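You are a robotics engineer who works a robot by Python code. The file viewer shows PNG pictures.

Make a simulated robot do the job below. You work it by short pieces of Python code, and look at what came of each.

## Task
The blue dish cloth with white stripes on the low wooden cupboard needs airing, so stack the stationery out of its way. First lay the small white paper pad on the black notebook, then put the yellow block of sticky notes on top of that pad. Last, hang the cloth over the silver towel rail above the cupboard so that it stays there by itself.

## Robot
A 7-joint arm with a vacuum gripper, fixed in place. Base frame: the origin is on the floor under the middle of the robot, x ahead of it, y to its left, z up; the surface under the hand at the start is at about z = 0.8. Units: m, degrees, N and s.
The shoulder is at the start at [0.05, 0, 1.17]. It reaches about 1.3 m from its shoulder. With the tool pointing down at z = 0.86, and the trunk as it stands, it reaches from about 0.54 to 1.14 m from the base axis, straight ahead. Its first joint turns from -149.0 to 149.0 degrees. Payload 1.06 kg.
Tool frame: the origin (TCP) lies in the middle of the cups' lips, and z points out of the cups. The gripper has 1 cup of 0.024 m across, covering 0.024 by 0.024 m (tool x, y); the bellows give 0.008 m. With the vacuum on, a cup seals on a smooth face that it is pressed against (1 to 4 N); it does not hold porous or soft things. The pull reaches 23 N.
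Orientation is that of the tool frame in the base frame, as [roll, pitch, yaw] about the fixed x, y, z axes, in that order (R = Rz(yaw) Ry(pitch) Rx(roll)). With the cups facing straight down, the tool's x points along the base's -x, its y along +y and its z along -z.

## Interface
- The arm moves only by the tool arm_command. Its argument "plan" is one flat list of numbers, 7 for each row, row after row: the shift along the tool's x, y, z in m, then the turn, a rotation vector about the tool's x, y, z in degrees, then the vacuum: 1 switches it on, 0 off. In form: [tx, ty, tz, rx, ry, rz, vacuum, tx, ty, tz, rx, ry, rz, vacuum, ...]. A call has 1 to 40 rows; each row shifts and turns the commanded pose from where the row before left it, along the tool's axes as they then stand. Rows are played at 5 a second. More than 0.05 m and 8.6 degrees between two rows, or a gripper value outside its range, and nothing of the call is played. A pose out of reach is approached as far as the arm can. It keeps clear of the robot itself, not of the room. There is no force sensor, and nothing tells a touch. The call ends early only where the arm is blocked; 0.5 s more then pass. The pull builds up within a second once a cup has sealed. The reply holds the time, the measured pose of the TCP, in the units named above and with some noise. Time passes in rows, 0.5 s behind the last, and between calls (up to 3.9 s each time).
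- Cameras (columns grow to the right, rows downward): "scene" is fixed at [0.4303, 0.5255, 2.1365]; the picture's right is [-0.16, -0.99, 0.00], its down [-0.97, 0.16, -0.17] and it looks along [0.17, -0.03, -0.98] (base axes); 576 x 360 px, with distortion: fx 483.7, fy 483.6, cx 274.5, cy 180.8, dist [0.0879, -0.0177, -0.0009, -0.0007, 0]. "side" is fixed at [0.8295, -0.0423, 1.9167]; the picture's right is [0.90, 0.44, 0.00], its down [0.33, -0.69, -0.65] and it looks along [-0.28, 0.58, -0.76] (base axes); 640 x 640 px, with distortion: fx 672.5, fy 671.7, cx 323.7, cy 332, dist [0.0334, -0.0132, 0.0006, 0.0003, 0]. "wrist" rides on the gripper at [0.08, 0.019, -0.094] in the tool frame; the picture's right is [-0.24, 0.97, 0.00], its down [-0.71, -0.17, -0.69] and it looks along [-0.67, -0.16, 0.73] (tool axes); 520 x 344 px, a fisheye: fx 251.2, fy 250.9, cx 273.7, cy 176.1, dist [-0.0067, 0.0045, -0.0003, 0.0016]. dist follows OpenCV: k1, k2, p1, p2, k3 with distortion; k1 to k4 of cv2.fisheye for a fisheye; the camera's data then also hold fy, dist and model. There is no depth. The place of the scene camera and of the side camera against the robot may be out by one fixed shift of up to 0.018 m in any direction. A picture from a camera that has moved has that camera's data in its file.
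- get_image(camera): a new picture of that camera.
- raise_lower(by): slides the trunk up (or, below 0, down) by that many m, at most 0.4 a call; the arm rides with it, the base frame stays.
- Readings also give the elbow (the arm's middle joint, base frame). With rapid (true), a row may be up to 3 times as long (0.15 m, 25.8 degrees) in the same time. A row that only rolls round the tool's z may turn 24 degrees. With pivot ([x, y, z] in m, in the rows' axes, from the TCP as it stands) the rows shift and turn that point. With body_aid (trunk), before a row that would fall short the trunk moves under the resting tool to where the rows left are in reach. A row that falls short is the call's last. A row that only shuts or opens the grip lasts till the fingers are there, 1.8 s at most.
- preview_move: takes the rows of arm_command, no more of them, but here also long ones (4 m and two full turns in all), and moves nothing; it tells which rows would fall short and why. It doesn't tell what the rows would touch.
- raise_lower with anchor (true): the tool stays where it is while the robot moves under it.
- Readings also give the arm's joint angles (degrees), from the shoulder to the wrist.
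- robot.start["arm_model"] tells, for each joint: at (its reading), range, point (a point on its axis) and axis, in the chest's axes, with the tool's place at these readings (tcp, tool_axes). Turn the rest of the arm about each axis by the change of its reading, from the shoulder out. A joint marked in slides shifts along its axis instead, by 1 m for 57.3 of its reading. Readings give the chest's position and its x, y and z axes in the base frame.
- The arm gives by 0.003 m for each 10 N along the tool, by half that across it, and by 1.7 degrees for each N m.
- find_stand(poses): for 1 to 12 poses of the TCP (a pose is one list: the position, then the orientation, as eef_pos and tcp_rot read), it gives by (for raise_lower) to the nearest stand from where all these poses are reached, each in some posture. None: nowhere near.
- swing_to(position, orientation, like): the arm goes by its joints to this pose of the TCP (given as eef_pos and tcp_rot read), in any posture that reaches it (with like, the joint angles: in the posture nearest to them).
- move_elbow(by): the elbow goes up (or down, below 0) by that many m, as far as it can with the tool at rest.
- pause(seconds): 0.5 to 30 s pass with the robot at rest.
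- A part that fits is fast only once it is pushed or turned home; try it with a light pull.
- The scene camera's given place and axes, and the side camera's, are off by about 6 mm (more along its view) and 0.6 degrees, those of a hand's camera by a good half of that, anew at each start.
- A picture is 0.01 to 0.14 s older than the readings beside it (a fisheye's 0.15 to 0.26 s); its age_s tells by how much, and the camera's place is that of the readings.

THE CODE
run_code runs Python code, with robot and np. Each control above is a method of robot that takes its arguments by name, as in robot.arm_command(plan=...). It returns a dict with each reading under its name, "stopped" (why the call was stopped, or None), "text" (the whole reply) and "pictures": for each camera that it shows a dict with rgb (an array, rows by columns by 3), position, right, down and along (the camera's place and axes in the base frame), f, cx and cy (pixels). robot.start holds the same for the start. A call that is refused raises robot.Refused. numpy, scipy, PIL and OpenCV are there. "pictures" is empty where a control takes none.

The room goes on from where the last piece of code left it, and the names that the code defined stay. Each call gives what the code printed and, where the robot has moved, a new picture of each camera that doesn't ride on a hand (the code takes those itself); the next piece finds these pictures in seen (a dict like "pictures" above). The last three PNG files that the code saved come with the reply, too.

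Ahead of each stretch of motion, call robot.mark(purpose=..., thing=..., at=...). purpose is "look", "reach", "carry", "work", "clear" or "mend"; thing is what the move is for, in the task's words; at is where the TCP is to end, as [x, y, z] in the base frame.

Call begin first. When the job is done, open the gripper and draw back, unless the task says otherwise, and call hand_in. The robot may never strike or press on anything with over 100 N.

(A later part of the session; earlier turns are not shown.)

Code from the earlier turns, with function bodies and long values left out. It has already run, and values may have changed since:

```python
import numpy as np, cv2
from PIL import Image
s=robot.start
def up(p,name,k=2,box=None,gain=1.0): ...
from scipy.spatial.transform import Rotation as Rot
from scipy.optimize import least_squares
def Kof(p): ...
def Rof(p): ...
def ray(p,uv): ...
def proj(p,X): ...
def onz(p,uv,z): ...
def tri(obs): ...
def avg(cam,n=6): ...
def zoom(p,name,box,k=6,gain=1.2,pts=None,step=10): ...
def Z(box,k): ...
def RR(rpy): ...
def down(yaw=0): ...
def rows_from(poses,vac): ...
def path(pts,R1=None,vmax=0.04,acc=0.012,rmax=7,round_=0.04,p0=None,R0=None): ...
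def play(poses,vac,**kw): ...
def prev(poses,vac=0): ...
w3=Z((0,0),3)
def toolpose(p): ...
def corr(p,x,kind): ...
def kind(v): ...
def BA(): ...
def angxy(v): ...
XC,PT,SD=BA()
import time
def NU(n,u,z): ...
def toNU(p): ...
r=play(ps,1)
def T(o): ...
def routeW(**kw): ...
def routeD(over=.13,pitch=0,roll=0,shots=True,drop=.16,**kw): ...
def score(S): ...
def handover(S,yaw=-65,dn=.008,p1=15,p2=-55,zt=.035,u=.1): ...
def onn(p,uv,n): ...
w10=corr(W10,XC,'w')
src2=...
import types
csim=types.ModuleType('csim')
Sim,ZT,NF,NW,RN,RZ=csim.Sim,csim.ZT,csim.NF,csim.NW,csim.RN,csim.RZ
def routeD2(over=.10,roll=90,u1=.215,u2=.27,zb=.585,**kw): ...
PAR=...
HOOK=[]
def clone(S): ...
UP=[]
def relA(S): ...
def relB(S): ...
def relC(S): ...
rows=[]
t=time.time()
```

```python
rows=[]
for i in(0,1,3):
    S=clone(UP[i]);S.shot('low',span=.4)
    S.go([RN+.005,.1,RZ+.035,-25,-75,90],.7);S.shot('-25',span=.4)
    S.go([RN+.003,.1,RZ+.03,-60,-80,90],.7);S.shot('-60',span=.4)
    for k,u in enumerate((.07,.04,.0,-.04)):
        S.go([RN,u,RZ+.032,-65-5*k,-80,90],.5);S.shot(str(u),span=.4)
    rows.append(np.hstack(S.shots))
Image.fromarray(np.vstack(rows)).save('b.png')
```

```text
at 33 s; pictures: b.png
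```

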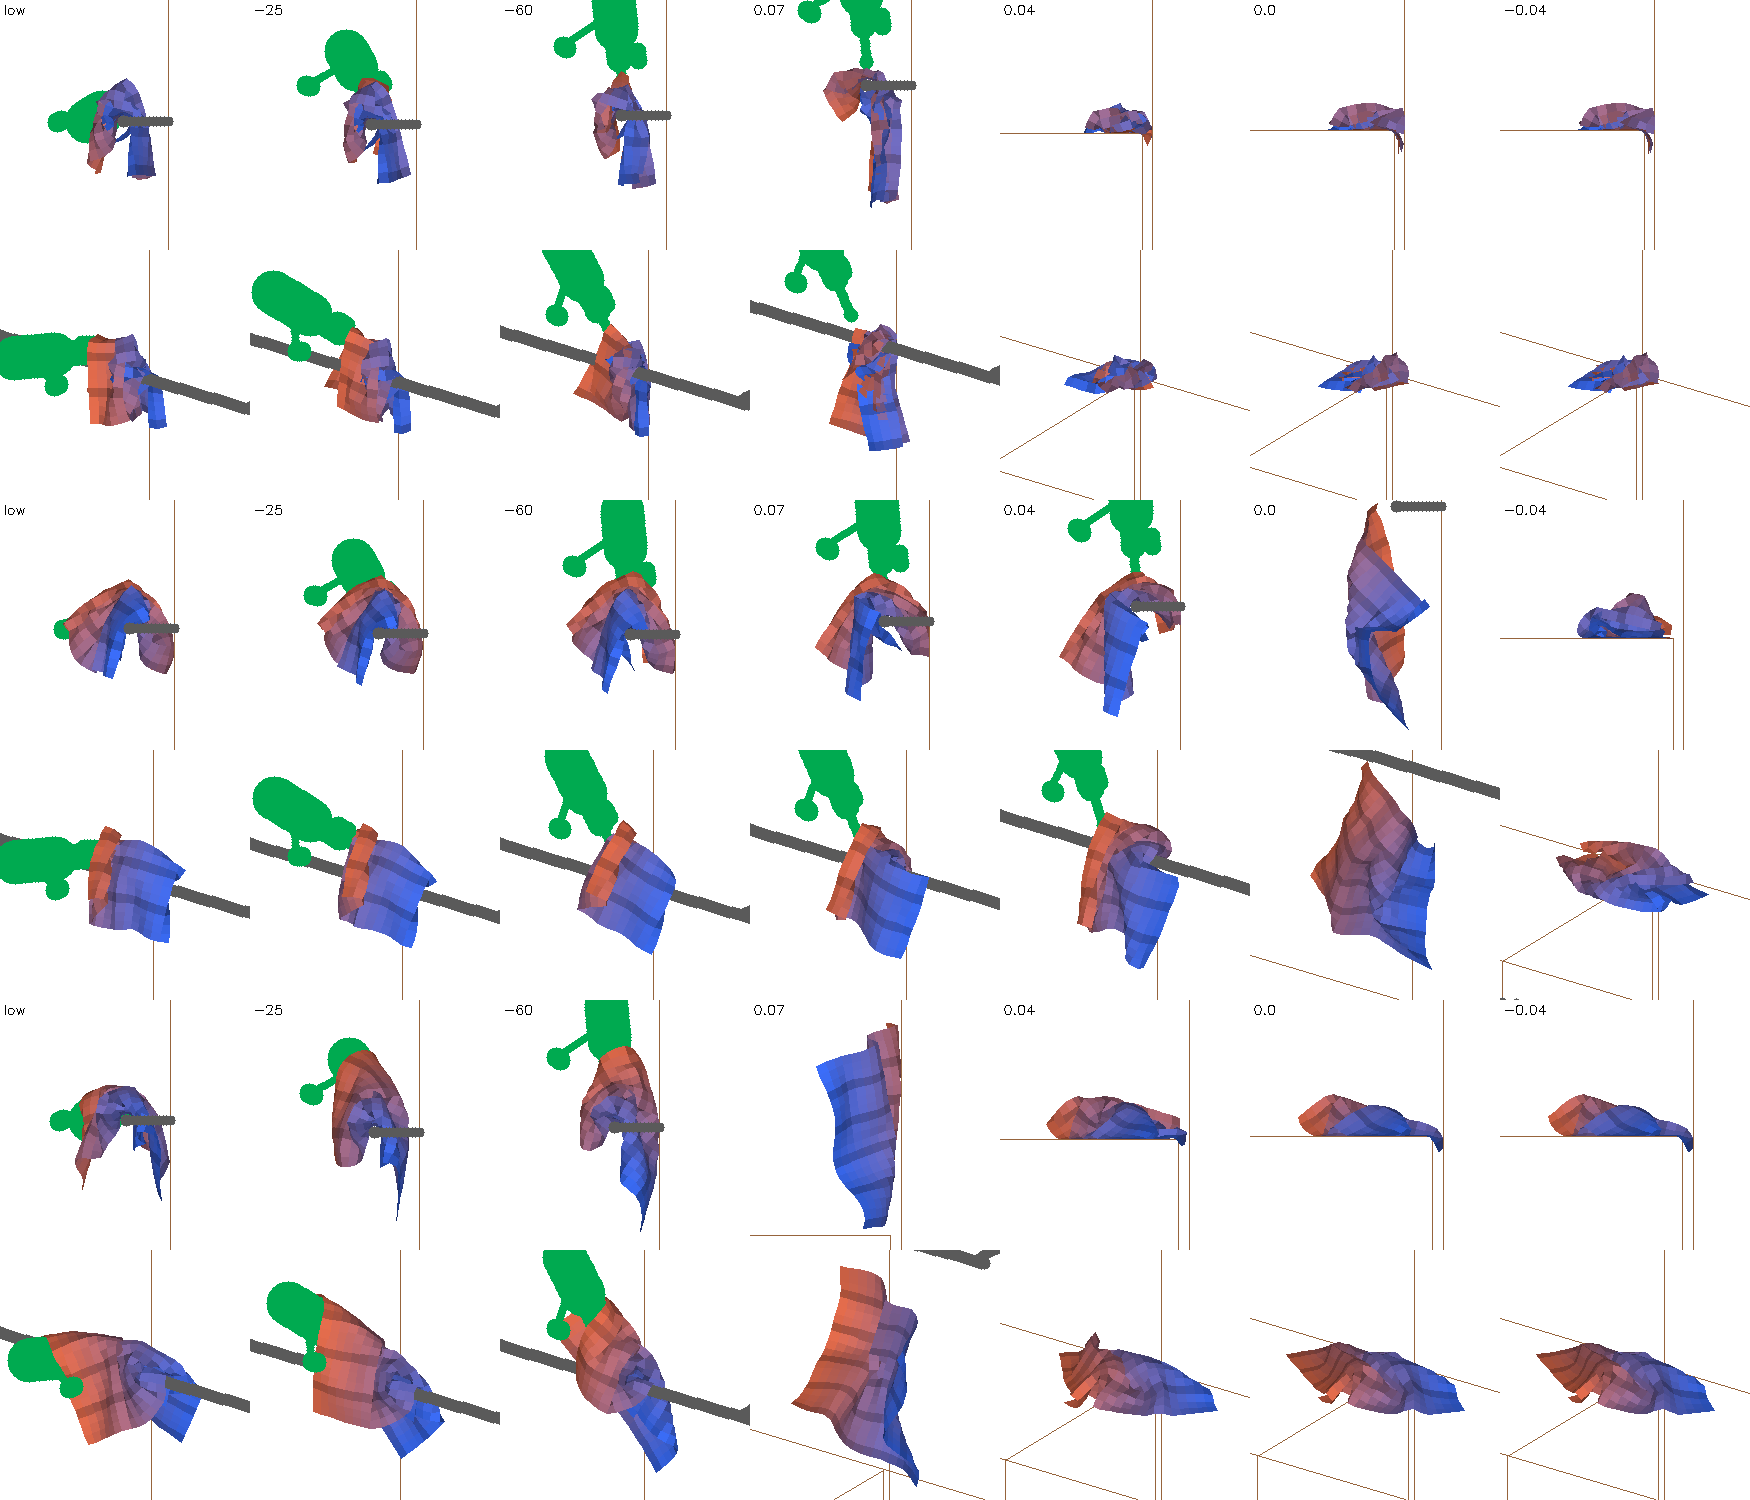

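```python
AM=s['arm_model'];q0=np.array(AM['at']);PTS=np.array(AM['point']);AX=np.array(AM['axis']);RNG=np.array(AM['range'])
def fk(q,cz):
    R=np.eye(3);t=np.zeros(3);pts=[]
    for i in range(7):
        d=np.radians(q[i]-q0[i]);pts.append(R@PTS[i]+t)
        if AM['slides'][i]: t=t+R@AX[i]*d
        else:
            Ri=Rot.from_rotvec(AX[i]/np.linalg.norm(AX[i])*d).as_matrix();t=t+R@(PTS[i]-Ri@PTS[i]);R=R@Ri
    o=np.array([0,0,cz]);return R@np.array(AM['tcp'])+t+o,R@np.array(AM['tool_axes']).T,np.array(pts)+o
def TR(pitch,yaw=0,roll=90): return Rot.from_euler('z',45,degrees=True)*Rot.from_matrix(csim.toolR(pitch,yaw,roll))
def ik(p,R,cz,qs):
    def res(q):
        P,Q,_=fk(q,cz);return np.r_[(P-p)*10,(Rot.from_matrix(Q)*R.inv()).as_rotvec(),(q[2]-q[3])*1e-3,(q-qs)*1e-5]
    return least_squares(res,qs).x
print(fk(r['joint angles'],1.1697)[0],r['eef_pos'])
def trace(W,qs,n=6):
    qs=np.array(qs,float)
    for k in range(len(W)):
        for f in (np.linspace(0,1,n+1)[1:] if k else [1]):
            w=np.array(W[k-1] if k else W[0])*(1-f)+np.array(W[k])*f
            qs=ik(NU(*w[:3]),TR(*w[3:6]),w[6],qs)
        print(W[k],qs.round(0),'LIMIT' if ((qs<RNG[:,0])|(qs>RNG[:,1])).any() else '')
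for roll,j7 in((90,-102),(-90,78)):
  for cz in(1.17,0.95):
    sg=1 if roll>0 else -1
    print('roll',roll,'cz',cz)
    trace([(.745,.168,.7955,-90,0,roll,cz),(.62,.215,.793,-90,0,roll,cz),(.618,.215,.793,-60,0,roll,cz),(.618,.215,.793,-30,0,roll,cz),(.618,.215,.79,0,0,roll,cz),(.618,.27,.585,0,0,roll,cz),(.612,.27,.585,35,0,roll,cz),(.52,.26,.7,55,0,roll,cz),(.52,.24,1.05,55,0,roll,cz),(.85,.12,1.46,40,-65*sg,roll,cz),(.99,.1,1.46,20,-75*sg,roll,cz),(.99,.1,1.28,5,-80*sg,roll,cz),(.98,.1,1.28,-60,-80*sg,roll,cz),(.98,-.08,1.28,-80,-80*sg,roll,cz)],[-33,78,5,5,0,-78,j7])
```

```text
[0.60126284 0.35977297 0.83930945] [0.6015, 0.3591, 0.8398]
roll 90 cz 1.17
(0.745, 0.168, 0.7955, -90, 0, 90, 1.17) [ -34.   76.    8.    8.   -0.  -76. -101.] 
(0.62, 0.215, 0.793, -90, 0, 90, 1.17) [ -28.   73.    5.    5.   -0.  -73. -107.] 
(0.618, 0.215, 0.793, -60, 0, 90, 1.17) [ -25.   68.    2.    2.   15.  -41. -120.] 
(0.618, 0.215, 0.793, -30, 0, 90, 1.17) [ -22.   58.    2.    2.   89.  -20. -191.] LIMIT
(0.618, 0.215, 0.79, 0, 0, 90, 1.17) [ -20.   48.    3.    3.  145.  -47. -245.] LIMIT
(0.618, 0.27, 0.585, 0, 0, 90, 1.17) [ -14.   38.    7.    7.  143.  -58. -248.] LIMIT
(0.612, 0.27, 0.585, 35, 0, 90, 1.17) [ -16.   35.   10.   10.  156.  -94. -254.] LIMIT
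(0.52, 0.26, 0.7, 55, 0, 90, 1.17) [ -14.   35.    8.    8.  161. -113. -251.] LIMIT
(0.52, 0.24, 1.05, 55, 0, 90, 1.17) [ -16.   57.    1.    1.  164.  -92. -246.] LIMIT
(0.85, 0.12, 1.46, 40, -65, 90, 1.17) [ -49.  102.    8.    8.  231.  -66. -356.] LIMIT
(0.99, 0.1, 1.46, 20, -75, 90, 1.17) [ -52.  104.   13.   13.  252.  -78. -370.] LIMIT
(0.99, 0.1, 1.28, 5, -80, 90, 1.17) [ -53.   96.   13.   13.  265.  -87. -366.] LIMIT
(0.98, 0.1, 1.28, -60, -80, 90, 1.17) [ -47.  107.   14.   14.  330. -100. -375.] LIMIT
(0.98, -0.08, 1.28, -80, -80, 90, 1.17) [ -54.  108.   15.   15.  350. -107. -364.] LIMIT
roll 90 cz 0.95
(0.745, 0.168, 0.7955, -90, 0, 90, 0.95) [ -34.   93.    7.    7.   -0.  -93. -101.] 
(0.62, 0.215, 0.793, -90, 0, 90, 0.95) [ -28.   93.    4.    4.   -0.  -93. -107.] 
(0.618, 0.215, 0.793, -60, 0, 90, 0.95) [ -25.   91.    1.    1.   11.  -63. -113.] 
(0.618, 0.215, 0.793, -30, 0, 90, 0.95) [ -22.   82.   -1.   -1.   41.  -31. -139.] LIMIT
(0.618, 0.215, 0.79, 0, 0, 90, 0.95) [ -20.   70.   -1.   -1.  127.  -32. -222.] LIMIT
(0.618, 0.27, 0.585, 0, 0, 90, 0.95) [ -14.   51.    3.    3.  136.  -48. -237.] LIMIT
(0.612, 0.27, 0.585, 35, 0, 90, 0.95) [ -16.   45.    6.    6.  156.  -84. -250.] LIMIT
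(0.52, 0.26, 0.7, 55, 0, 90, 0.95) [ -14.   47.    3.    3.  162. -102. -247.] LIMIT
(0.52, 0.24, 1.05, 55, 0, 90, 0.95) [ -16.   82.   -1.   -1.  163.  -67. -239.] LIMIT
(0.85, 0.12, 1.46, 40, -65, 90, 0.95) [ -49.  117.   11.   11.  238.  -57. -370.] LIMIT
(0.99, 0.1, 1.46, 20, -75, 90, 0.95) [ -52.  116.   15.   15.  255.  -74. -382.] LIMIT
(0.99, 0.1, 1.28, 5, -80, 90, 0.95) [ -53.  109.   14.   14.  266.  -86. -378.] LIMIT
(0.98, 0.1, 1.28, -60, -80, 90, 0.95) [ -47.  118.   16.   16.  328. -110. -381.] LIMIT
(0.98, -0.08, 1.28, -80, -80, 90, 0.95) [ -54.  119.   17.   17.  349. -118. -366.] LIMIT
roll -90 cz 1.17
(0.745, 0.168, 0.7955, -90, 0, -90, 1.17) [-34.  76.   8.   8.  -0. -76.  79.] 
(0.62, 0.215, 0.793, -90, 0, -90, 1.17) [-28.  73.   5.   5.  -0. -73.  73.] 
(0.618, 0.215, 0.793, -60, 0, -90, 1.17) [-25.  68.   2.   2.  15. -41.  60.] 
(0.618, 0.215, 0.793, -30, 0, -90, 1.17) [-22.  58.   2.   2.  89. -20. -11.] 
(0.618, 0.215, 0.79, 0, 0, -90, 1.17) [-20.  48.   3.   3. 145. -47. -65.] 
(0.618, 0.27, 0.585, 0, 0, -90, 1.17) [-14.  38.   7.   7. 143. -58. -68.] LIMIT
(0.612, 0.27, 0.585, 35, 0, -90, 1.17) [-16.  35.  10.  10. 156. -94. -74.] LIMIT
(0.52, 0.26, 0.7, 55, 0, -90, 1.17) [ -14.   35.    8.    8.  161. -113.  -71.] LIMIT
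(0.52, 0.24, 1.05, 55, 0, -90, 1.17) [-16.  57.   1.   1. 164. -92. -66.] LIMIT
(0.85, 0.12, 1.46, 40, 65, -90, 1.17) [-29. 102.   9.   9. 129. -76.   4.] 
(0.99, 0.1, 1.46, 20, 75, -90, 1.17) [-30. 103.  14.  14. 109. -85.  13.] 
(0.99, 0.1, 1.28, 5, 80, -90, 1.17) [-30.  96.  14.  14.  96. -95.   6.] 
(0.98, 0.1, 1.28, -60, 80, -90, 1.17) [ -35.  106.   14.   14.   31. -104.    9.] 
(0.98, -0.08, 1.28, -80, 80, -90, 1.17) [ -50.  108.   15.   15.   10. -105.   18.] 
roll -90 cz 0.95
(0.745, 0.168, 0.7955, -90, 0, -90, 0.95) [-34.  93.   7.   7.  -0. -93.  79.] 
(0.62, 0.215, 0.793, -90, 0, -90, 0.95) [-28.  93.   4.   4.  -0. -93.  73.] 
(0.618, 0.215, 0.793, -60, 0, -90, 0.95) [-25.  91.   1.   1.  11. -63.  67.] 
(0.618, 0.215, 0.793, -30, 0, -90, 0.95) [-22.  82.  -1.  -1.  41. -31.  41.] LIMIT
(0.618, 0.215, 0.79, 0, 0, -90, 0.95) [-20.  70.  -1.  -1. 127. -32. -42.] LIMIT
(0.618, 0.27, 0.585, 0, 0, -90, 0.95) [-14.  51.   3.   3. 136. -48. -57.] 
(0.612, 0.27, 0.585, 35, 0, -90, 0.95) [-16.  45.   6.   6. 156. -84. -70.] 
(0.52, 0.26, 0.7, 55, 0, -90, 0.95) [ -14.   47.    3.    3.  162. -102.  -67.] 
(0.52, 0.24, 1.05, 55, 0, -90, 0.95) [-16.  82.  -1.  -1. 163. -67. -59.] LIMIT
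(0.85, 0.12, 1.46, 40, 65, -90, 0.95) [-29. 116.  11.  11. 125. -67.  16.] 
(0.99, 0.1, 1.46, 20, 75, -90, 0.95) [-30. 115.  16.  16. 108. -81.  24.] 
(0.99, 0.1, 1.28, 5, 80, -90, 0.95) [-30. 108.  15.  15.  96. -94.  19.] 
(0.98, 0.1, 1.28, -60, 80, -90, 0.95) [ -35.  118.   17.   17.   33. -114.   15.] 
(0.98, -0.08, 1.28, -80, 80, -90, 0.95) [ -50.  119.   17.   17.   11. -116.   20.] LIMIT
at 33 s; pictures: none, as the robot has not moved
```

```python
def carry(S):
    S=clone(S);S.go([.52,.24,1.05,45,25,-90],1.0);S.go([.85,0,1.45,35,65,-90],1.5);S.go([RN+.012,-.10,RZ+.20,20,76,-90],.8);S.wait(.2);S.shot('above');return S
def hand2(S):
    S=clone(S)
    S.go([RN+.006,-.08,RZ+.10,5,82,-90],.8);S.go([RN+.002,-.02,RZ+.03,-18,85,-90],1.0);S.shot('low')
    S.go([RN,.04,RZ+.028,-55,86,-90],1.0);S.go([RN,.15,RZ+.03,-80,86,-90],1.3);S.go([RN-.04,.19,RZ+.13,-80,86,-90],.5);S.wait(.4);S.shot('end');return S
PAR2=[dict(c=.009,selfc=False,mu_r=.5,mu_t=.5),dict(c=.013,mu_r=.6,mu_t=.6),dict(c=.022,mu_t=.4,mu_c=.9,mu_r=.4),dict(c=.015,N=13,mu_r=.5,seed=2,selfc=False)]
RES={}
def study(over):
    rows=[];t=time.time()
    for i,kw in enumerate(PAR2):
        S=routeD2(over=over,roll=-90,**kw);A=carry(S);Q=hand2(A);RES[over,i]=(S,A)
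        rows.append(np.hstack([S.shots[2]]+A.shots+Q.shots));print(over,i,round(time.time()-t),{k:float(v) for k,v in score(Q).items()})
    return np.vstack([np.hstack(rows[:2]),np.hstack(rows[2:])])
Image.fromarray(study(.07)).save('a.png')
```

```text
0.07 0 24 {'z': 1.185, 'back': 0.43, 'top': 1.262, 'wid': 0.12}
0.07 1 52 {'z': 1.199, 'back': 0.42, 'top': 1.283, 'wid': 0.17}
0.07 2 78 {'z': 0.816, 'back': 0.2, 'top': 0.847, 'wid': 0.26}
0.07 3 96 {'z': 1.191, 'back': 0.54, 'top': 1.267, 'wid': 0.18}
at 33 s; pictures: a.png
```

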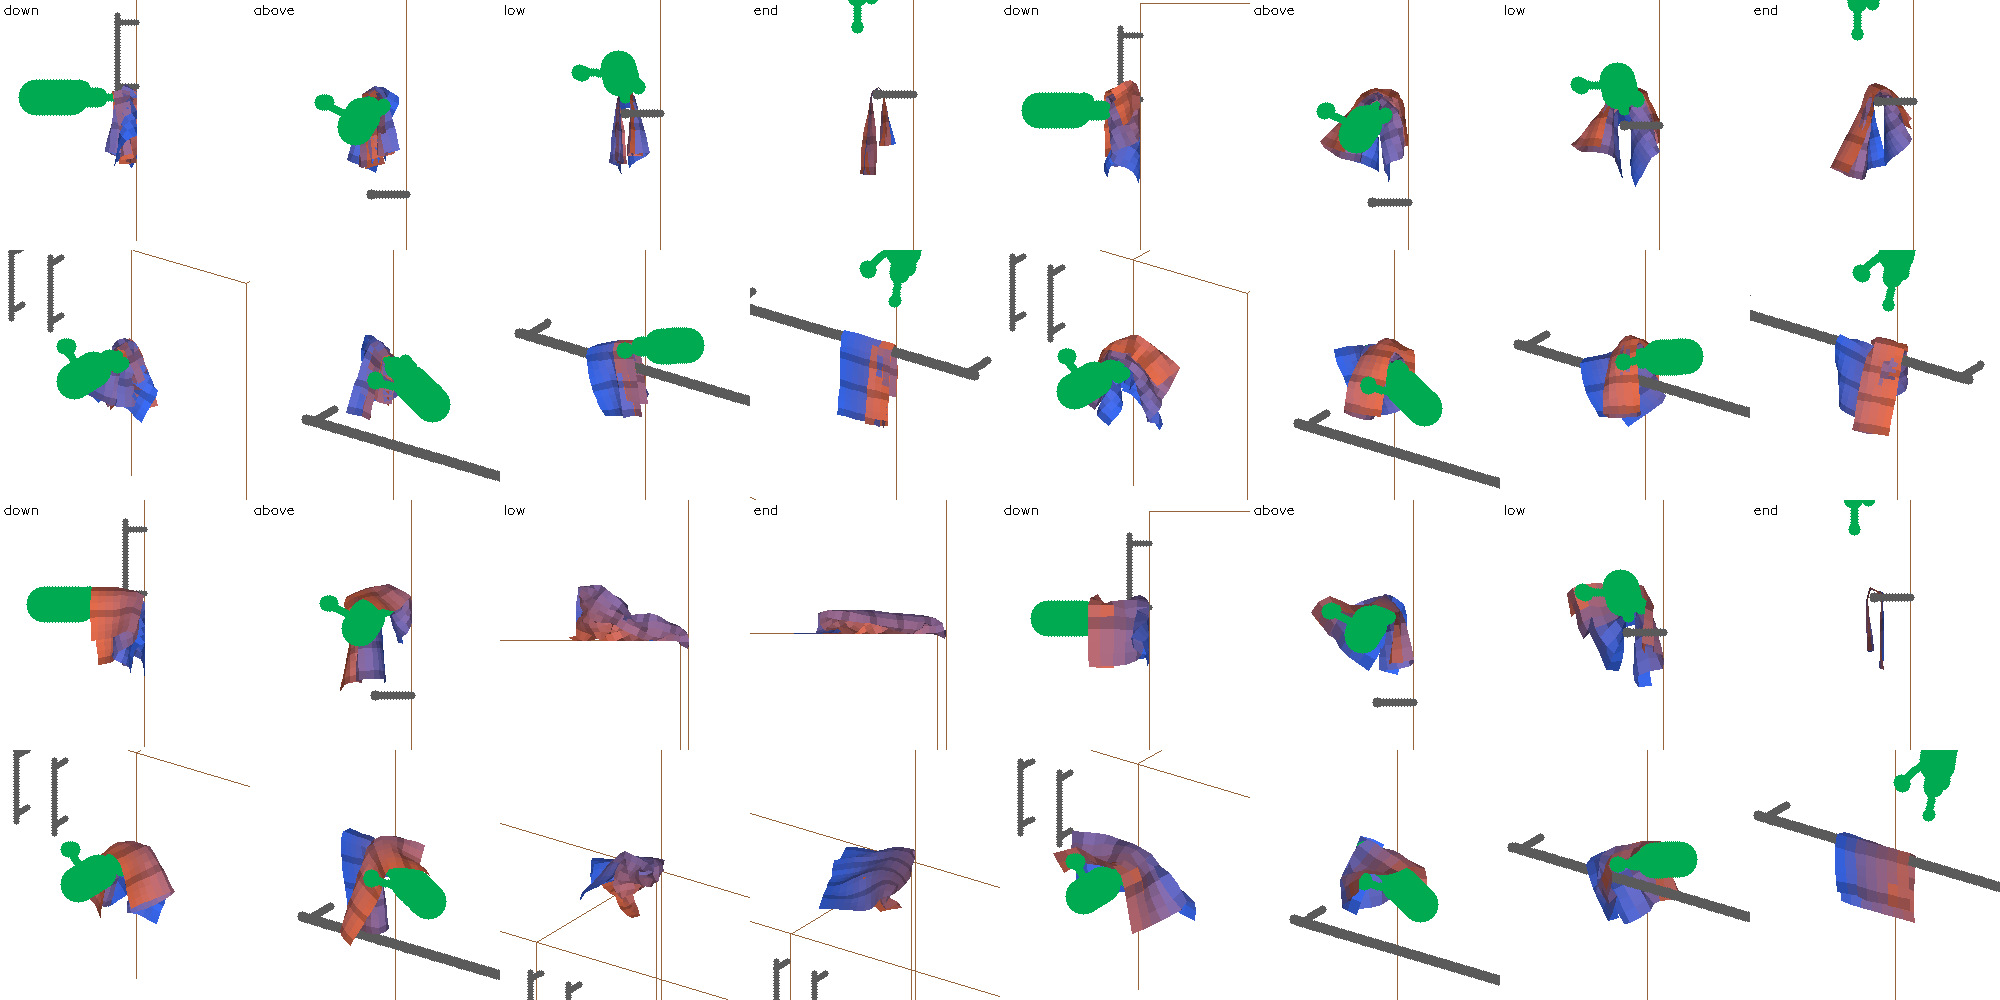

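```python
Image.fromarray(study(.11)).save('b.png')
```

```text
0.11 0 23 {'z': 0.811, 'back': 0.79, 'top': 0.857, 'wid': 0.12}
0.11 1 46 {'z': 0.819, 'back': 0.62, 'top': 0.876, 'wid': 0.28}
0.11 2 69 {'z': 1.198, 'back': 0.31, 'top': 1.28, 'wid': 0.21}
0.11 3 83 {'z': 0.802, 'back': 0.18, 'top': 0.825, 'wid': 0.31}
at 33 s; pictures: b.png
```

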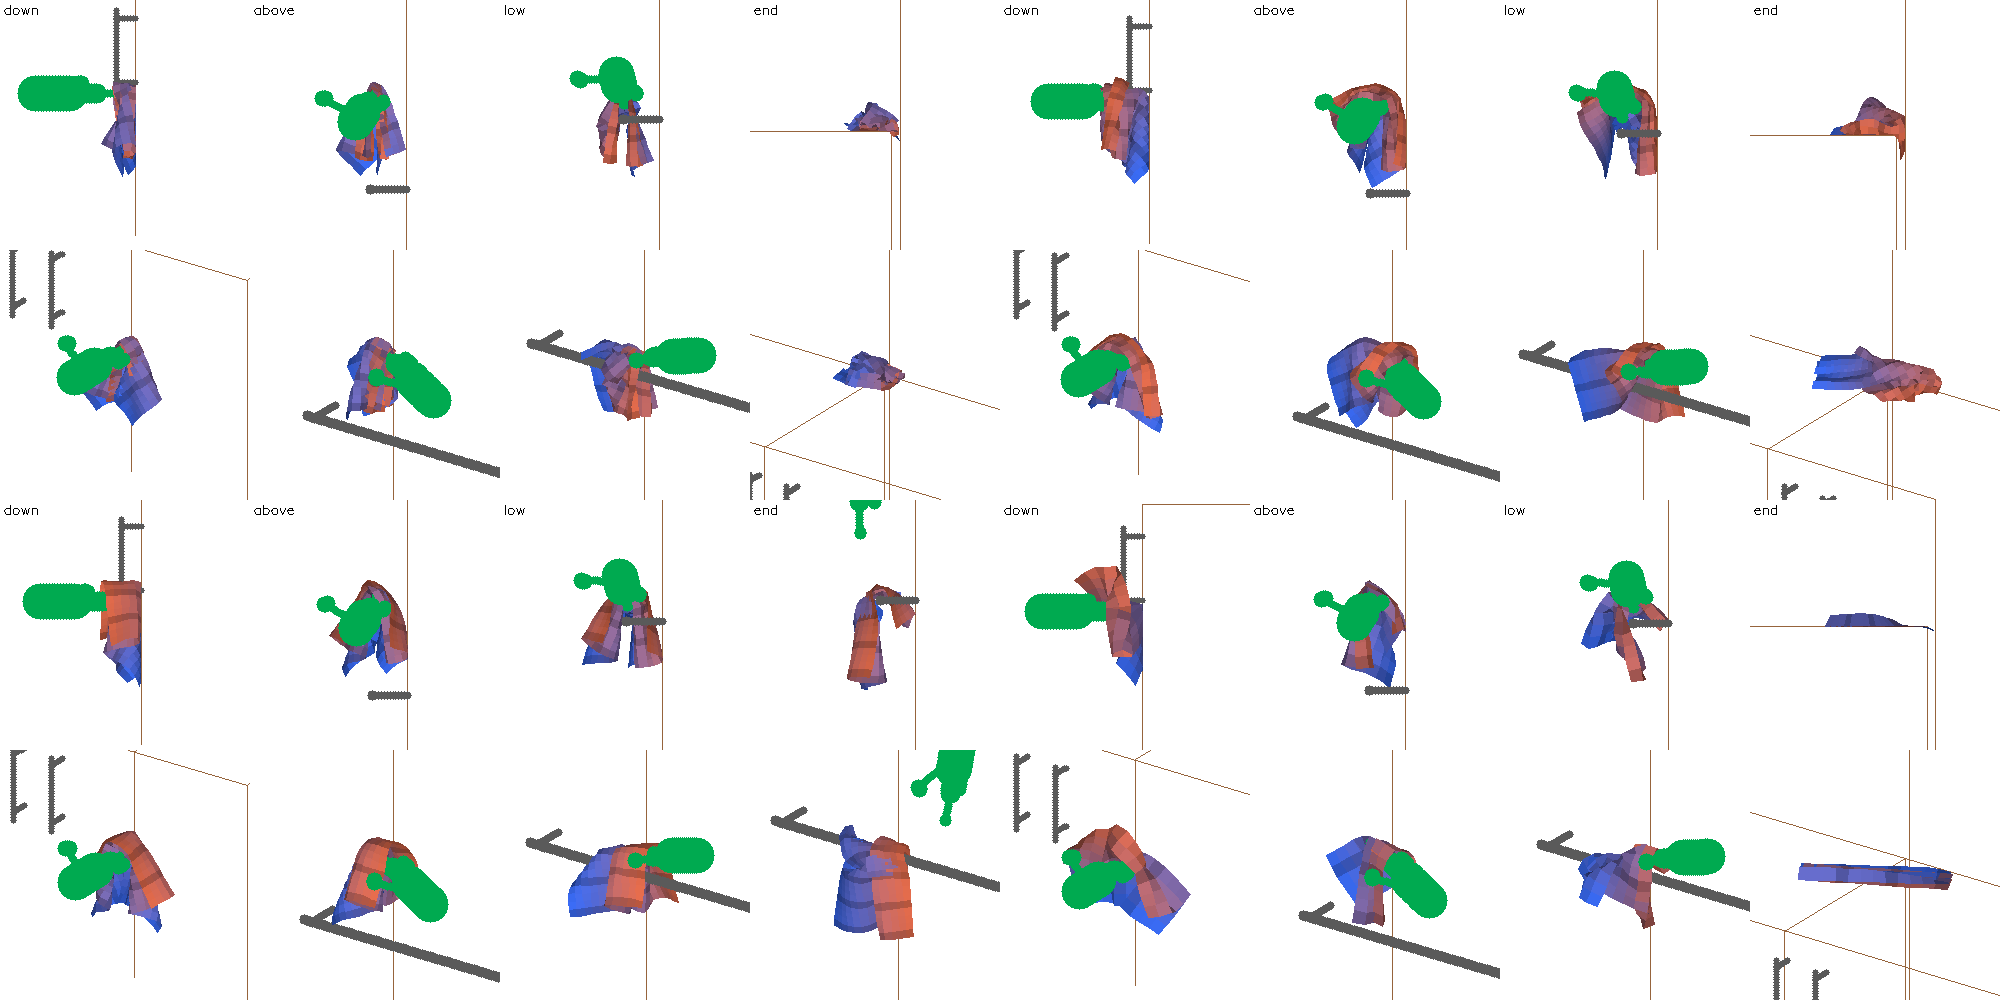

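```python
mid=np.array([toNU(onz(w10,w3(*u),0.80)) for u in((705,343),(850,395),(1000,455),(1150,520),(1300,590))]);print(mid.round(4))
UM=float(np.interp(0.72,mid[:,0],mid[:,1]));print(UM)
trace([(.72,.168,.7955,-90,0,-90,1.08),(.62,.218,.793,-90,0,-90,1.08),(.618,.218,.793,-40,0,-90,1.08),(.618,.218,.793,-20,0,-90,1.08),(.618,.218,.79,0,0,-90,1.08),(.618,.218,.70,0,0,-90,1.08),(.618,.28,.56,0,0,-90,1.08),(.612,.30,.64,35,5,-90,1.08),(.54,.31,.75,45,20,-90,1.08),(.55,.29,1.05,45,25,-90,1.08),(.85,0,1.45,35,65,-90,1.08),(.99,-.1,1.45,20,76,-90,1.08),(.984,-.02,1.276,-18,85,-90,1.08),(.98,.15,1.276,-80,86,-90,1.08),(.94,.19,1.37,-80,86,-90,1.08)],[-33,78,5,5,0,-78,79])
tg=NU(0.72,UM,0.7950)
robot.mark(purpose='reach',thing='blue dish cloth with white stripes',at=tg.tolist())
r=robot.raise_lower(by=-0.09,anchor=True);print(r['text'])
ps=path([NU(0.72,UM,0.835),NU(0.72,UM,0.805)],TR(-90,0,-90),vmax=0.015,acc=0.005,round_=0.025,rmax=8)
ps+=path([tg],vmax=0.006,acc=0.004,p0=ps[-1][0],R0=ps[-1][1])
prev(ps)
r=play(ps,0)
W11=avg('wrist',4);print(toNU(toolpose(W11)[0]))
zoom(W11,'a.png',(0,0,520,344),2,gain=1.2,step=20)
```

```text
[[0.6522 0.1735 0.8   ]
 [0.6837 0.1737 0.8   ]
 [0.7207 0.1745 0.8   ]
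 [0.768  0.1756 0.8   ]
 [0.8376 0.1772 0.8   ]]
0.17452183918651115
(0.72, 0.168, 0.7955, -90, 0, -90, 1.08) [-34.  83.   6.   6.  -0. -83.  79.] 
(0.62, 0.218, 0.793, -90, 0, -90, 1.08) [-28.  81.   4.   4.  -0. -81.  73.] 
(0.618, 0.218, 0.793, -40, 0, -90, 1.08) [-22.  71.   1.   1.  38. -29.  40.] 
(0.618, 0.218, 0.793, -20, 0, -90, 1.08) [-21.  63.   0.   0. 101. -23. -21.] 
(0.618, 0.218, 0.79, 0, 0, -90, 1.08) [-20.  56.   1.   1. 140. -41. -58.] 
(0.618, 0.218, 0.7, 0, 0, -90, 1.08) [-20.  49.   3.   3. 145. -47. -64.] 
(0.618, 0.28, 0.56, 0, 0, -90, 1.08) [-13.  41.   6.   6. 140. -56. -65.] 
(0.612, 0.3, 0.64, 35, 5, -90, 1.08) [-11.  42.   8.   8. 149. -90. -65.] 
(0.54, 0.31, 0.75, 45, 20, -90, 1.08) [  -5.   47.    6.    6.  141. -103.  -49.] 
(0.55, 0.29, 1.05, 45, 25, -90, 1.08) [ -6.  72.   1.   1. 141. -86. -32.] 
(0.85, 0, 1.45, 35, 65, -90, 1.08) [-37. 109.   9.   9. 121. -66.   7.] 
(0.99, -0.1, 1.45, 20, 76, -90, 1.08) [-42. 108.  14.  14. 106. -73.  14.] 
(0.984, -0.02, 1.276, -18, 85, -90, 1.08) [-37. 105.  14.  14.  73. -97.  14.] 
(0.98, 0.15, 1.276, -80, 86, -90, 1.08) [ -36.  112.   16.   16.   11. -113.   -1.] 
(0.94, 0.19, 1.37, -80, 86, -90, 1.08) [ -33.  118.   16.   16.   11. -118.   -2.] LIMIT
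t: 35.2
eef_pos: [0.6013, 0.3595, 0.8406]
tcp_rot: [179.9, 0.2, 172.1]
joint angles: [-33.3, 86.0, 4.7, 5.5, -0.2, -85.8, 41.2]
elbow: [0.5167, 0.3043, 1.0393]
trunk travel left (down, up): [-0.575, 0.135]
chest position: [0.0007, 0.0005, 1.0797]
chest axes: [[1.0, 0.0, 0.0], [0.0, 1.0, -0.0001], [0.0, 0.0001, 1.0]]
11 every row is in reach
t: 37.8
eef_pos: [0.6312, 0.3842, 0.7963]
tcp_rot: [179.9, 0.1, 134.7]
joint angles: [-33.5, 82.6, 6.0, 6.8, 0.0, -82.5, 78.7]
elbow: [0.5497, 0.3281, 1.0028]
joints allow a turn about the tool's z of: [90.0, -250.0]
trunk travel left (down, up): [-0.575, 0.135]
chest position: [0.0005, 0.0004, 1.0798]
chest axes: [[1.0, 0.0, 0.0002], [0.0, 1.0, 0.0], [-0.0002, 0.0, 1.0]]
stopped None cmd [0.6325 0.3857 0.795 ] err mm [-1.3 -1.5  1.3]
[0.71888658 0.17521639 0.79741135]
at 38 s; pictures: scene, side, a.png
```

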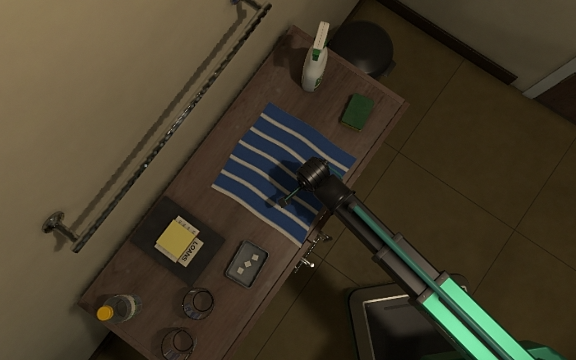

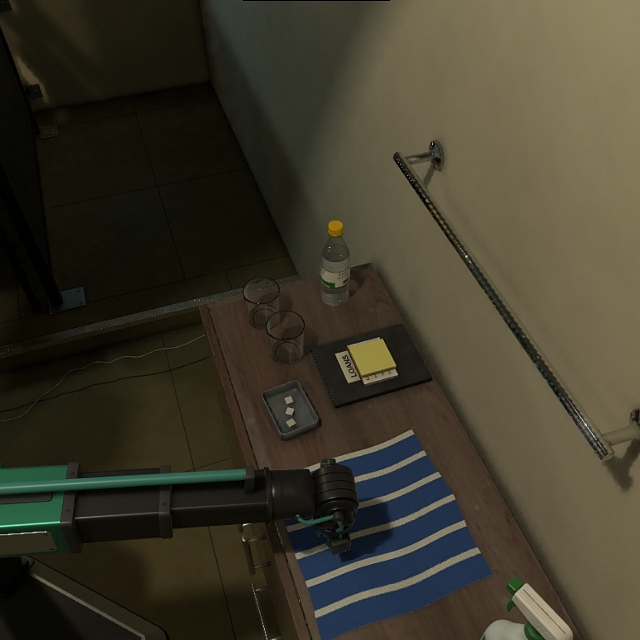

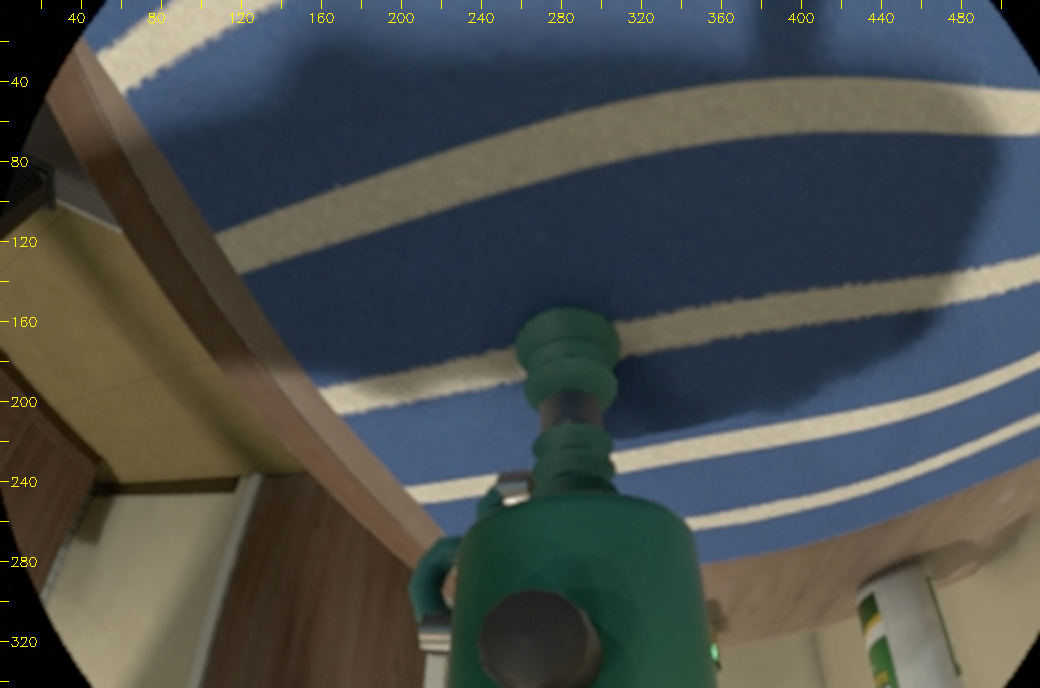

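```python
UP_=0.222
tg=NU(0.626,UP_,0.7942)
robot.mark(purpose='work',thing='blue dish cloth with white stripes',at=tg.tolist())
ps=path([NU(0.688,UP_,0.7948),tg],vmax=0.011,acc=0.004,round_=0.025)
r=play(ps,0)
def look(box=(200,420,520,640),k=4,sbox=(220,80,420,280),sk=5):
    global WW,SS,CC
    WW=avg('wrist',4);SS=avg('side',4);CC=avg('scene',4);print('tcp nuz',toNU(toolpose(WW)[0]).round(4))
    zoom(WW,'a.png',(0,0,520,344),2,gain=1.3,step=20);zoom(SS,'b.png',box,k,gain=1.5,step=20);zoom(CC,'c.png',sbox,sk,gain=1.4,step=20)
look()
```

```text
t: 40.7
eef_pos: [0.599, 0.2845, 0.7953]
tcp_rot: [179.9, 0.1, 134.7]
joint angles: [-27.5, 81.6, 3.8, 4.6, 0.0, -81.5, 72.7]
elbow: [0.5122, 0.2394, 1.0024]
joints allow a turn about the tool's z of: [100.0, -240.0]
trunk travel left (down, up): [-0.575, 0.135]
chest position: [0.0005, 0.0004, 1.0797]
chest axes: [[1.0, 0.0, 0.0002], [0.0, 1.0, 0.0], [-0.0002, 0.0, 1.0]]
stopped None cmd [0.5996 0.2857 0.7942] err mm [-0.6 -1.2  1.1]
tcp nuz [0.6263 0.2222 0.7958]
at 41 s; pictures: scene, side, a.png, b.png, c.png
```

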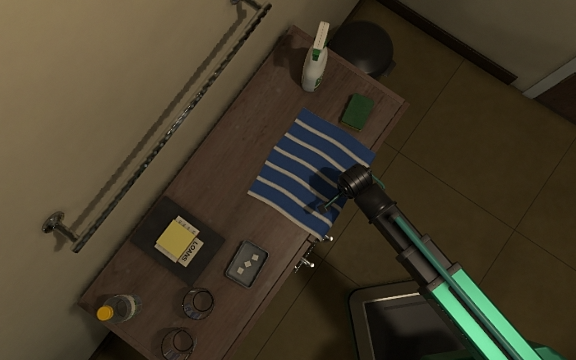

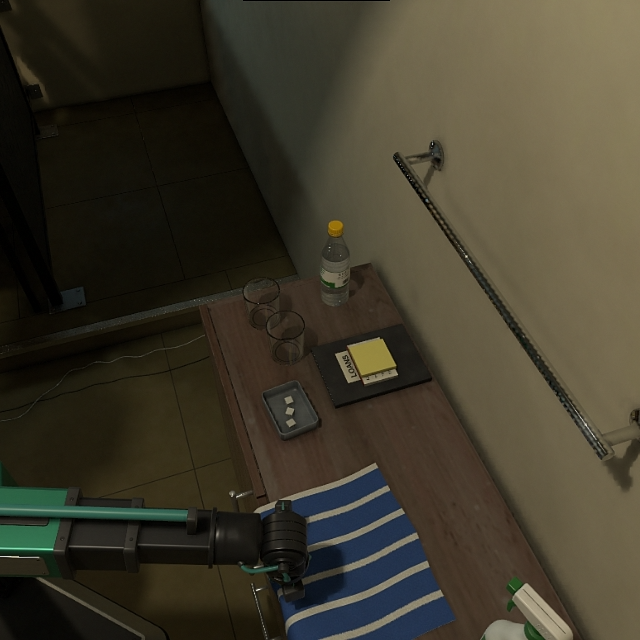

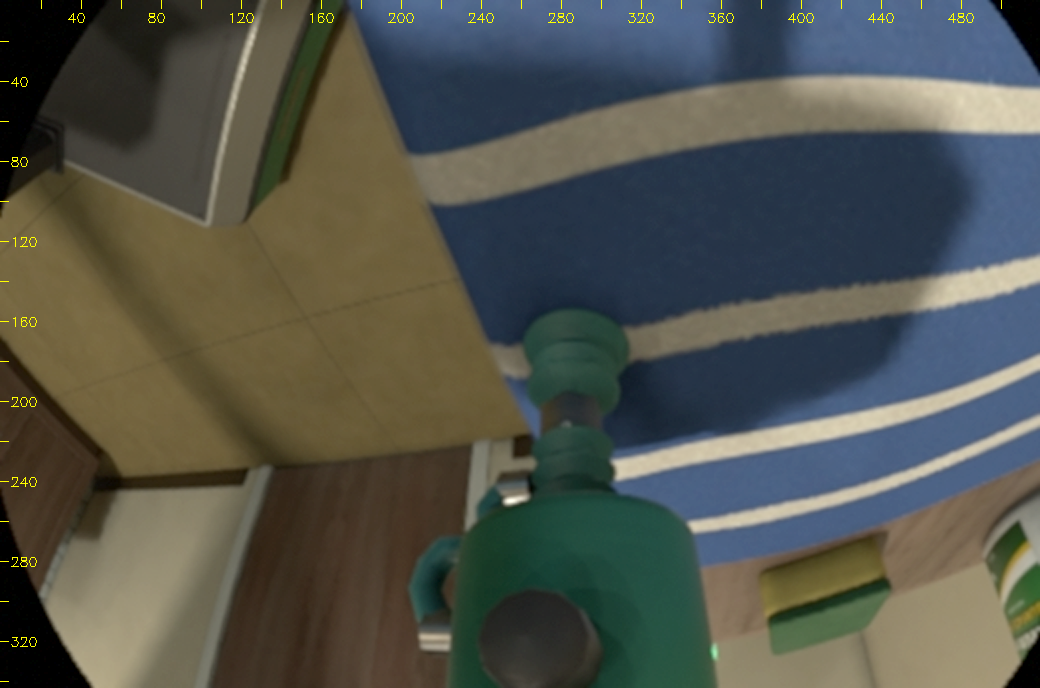

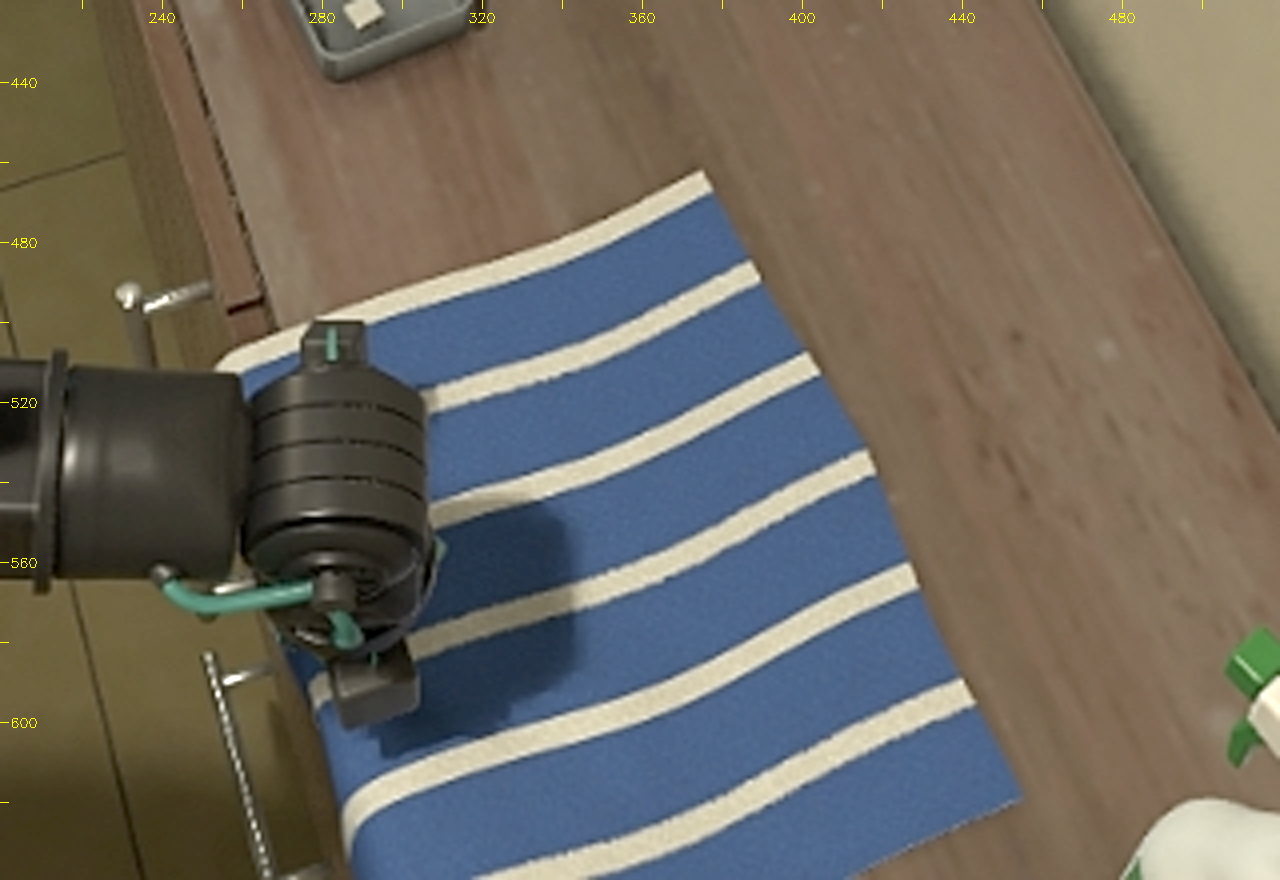

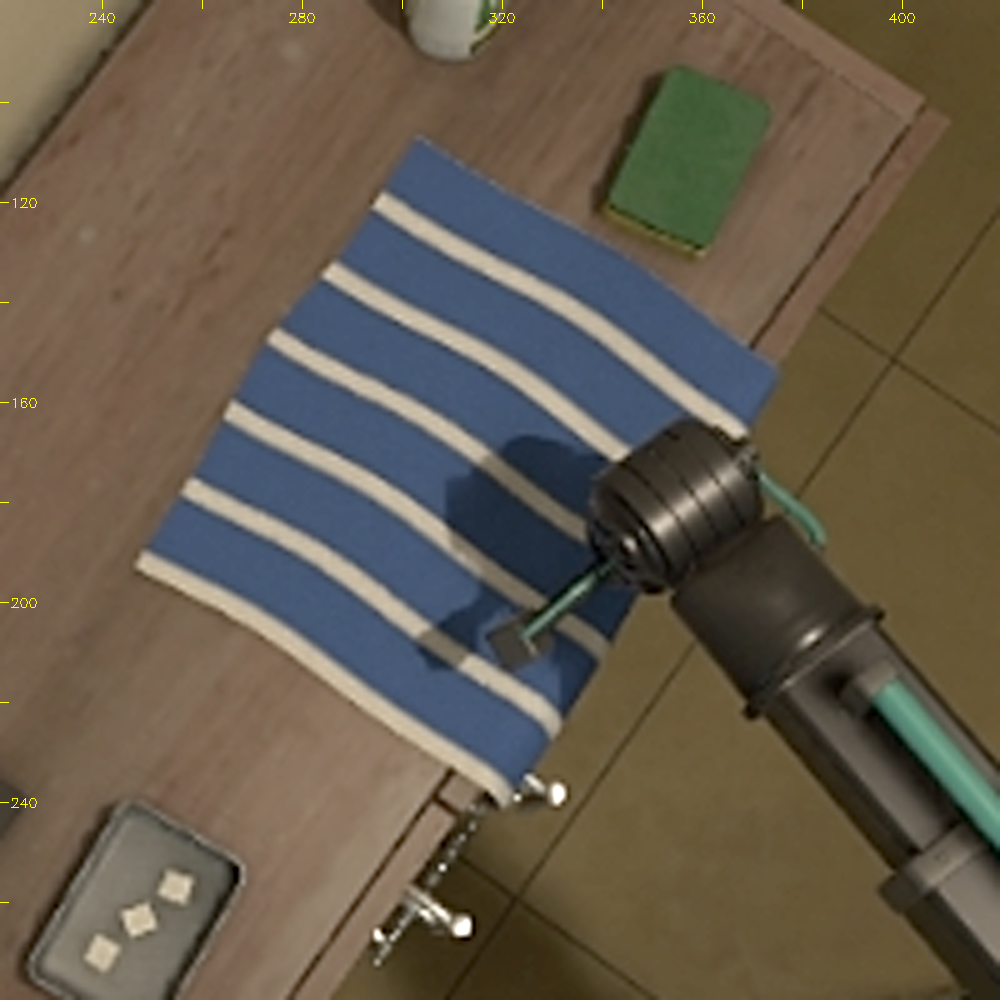

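```python
ww=corr(WW,XC,'w');print([toNU(onz(ww,Z((0,0),2)(*u),0.788)).round(4) for u in((345,0),(408,155),(490,340),(530,425))])
E=np.array([0.6150,0.7965]);CP=0.0045
ps=path([NU(E[0]+.001,UP_,E[1]-CP)],vmax=0.006,acc=0.004)
n=28
k=np.arange(n);v=np.minimum(np.minimum(k+1,n-k),4.);f=np.cumsum(v)/v.sum()
for x in f:
    th=np.radians(-90+90*x)
    ps.append((NU(E[0]+.001*(1-x)+CP*np.cos(th),UP_,E[1]+CP*np.sin(th)-.001*x),TR(-90+90*x,0,-90)))
ps+=path([NU(E[0]+CP,UP_,0.778)],vmax=0.007,acc=0.004,p0=ps[-1][0],R0=ps[-1][1])
prev(ps)
robot.mark(purpose='work',thing='blue dish cloth with white stripes',at=ps[-1][0].tolist())
r=play(ps,0)
look(box=(140,440,460,640))
```

```text
[array([0.604 , 0.1359, 0.788 ]), array([0.6043, 0.1717, 0.788 ]), array([0.605 , 0.2254, 0.788 ]), array([0.6057, 0.2623, 0.788 ])]
35 every row is in reach
t: 48.7
eef_pos: [0.594, 0.2795, 0.7777]
tcp_rot: [89.8, 0.1, 134.8]
joint angles: [-19.5, 55.0, 1.1, 1.6, 140.7, -42.4, -58.8]
elbow: [0.3811, 0.1173, 0.8338]
joints allow a turn about the tool's z of: [230.0, -110.0]
trunk travel left (down, up): [-0.575, 0.135]
chest position: [0.0005, 0.0004, 1.0797]
chest axes: [[1.0, 0.0, 0.0002], [0.0, 1.0, 0.0], [-0.0002, 0.0, 1.0]]
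stopped None cmd [0.595  0.2811 0.778 ] err mm [-1.  -1.6 -0.3]
tcp nuz [0.6186 0.2216 0.7788]
at 49 s; pictures: scene, side, a.png, b.png, c.png
```

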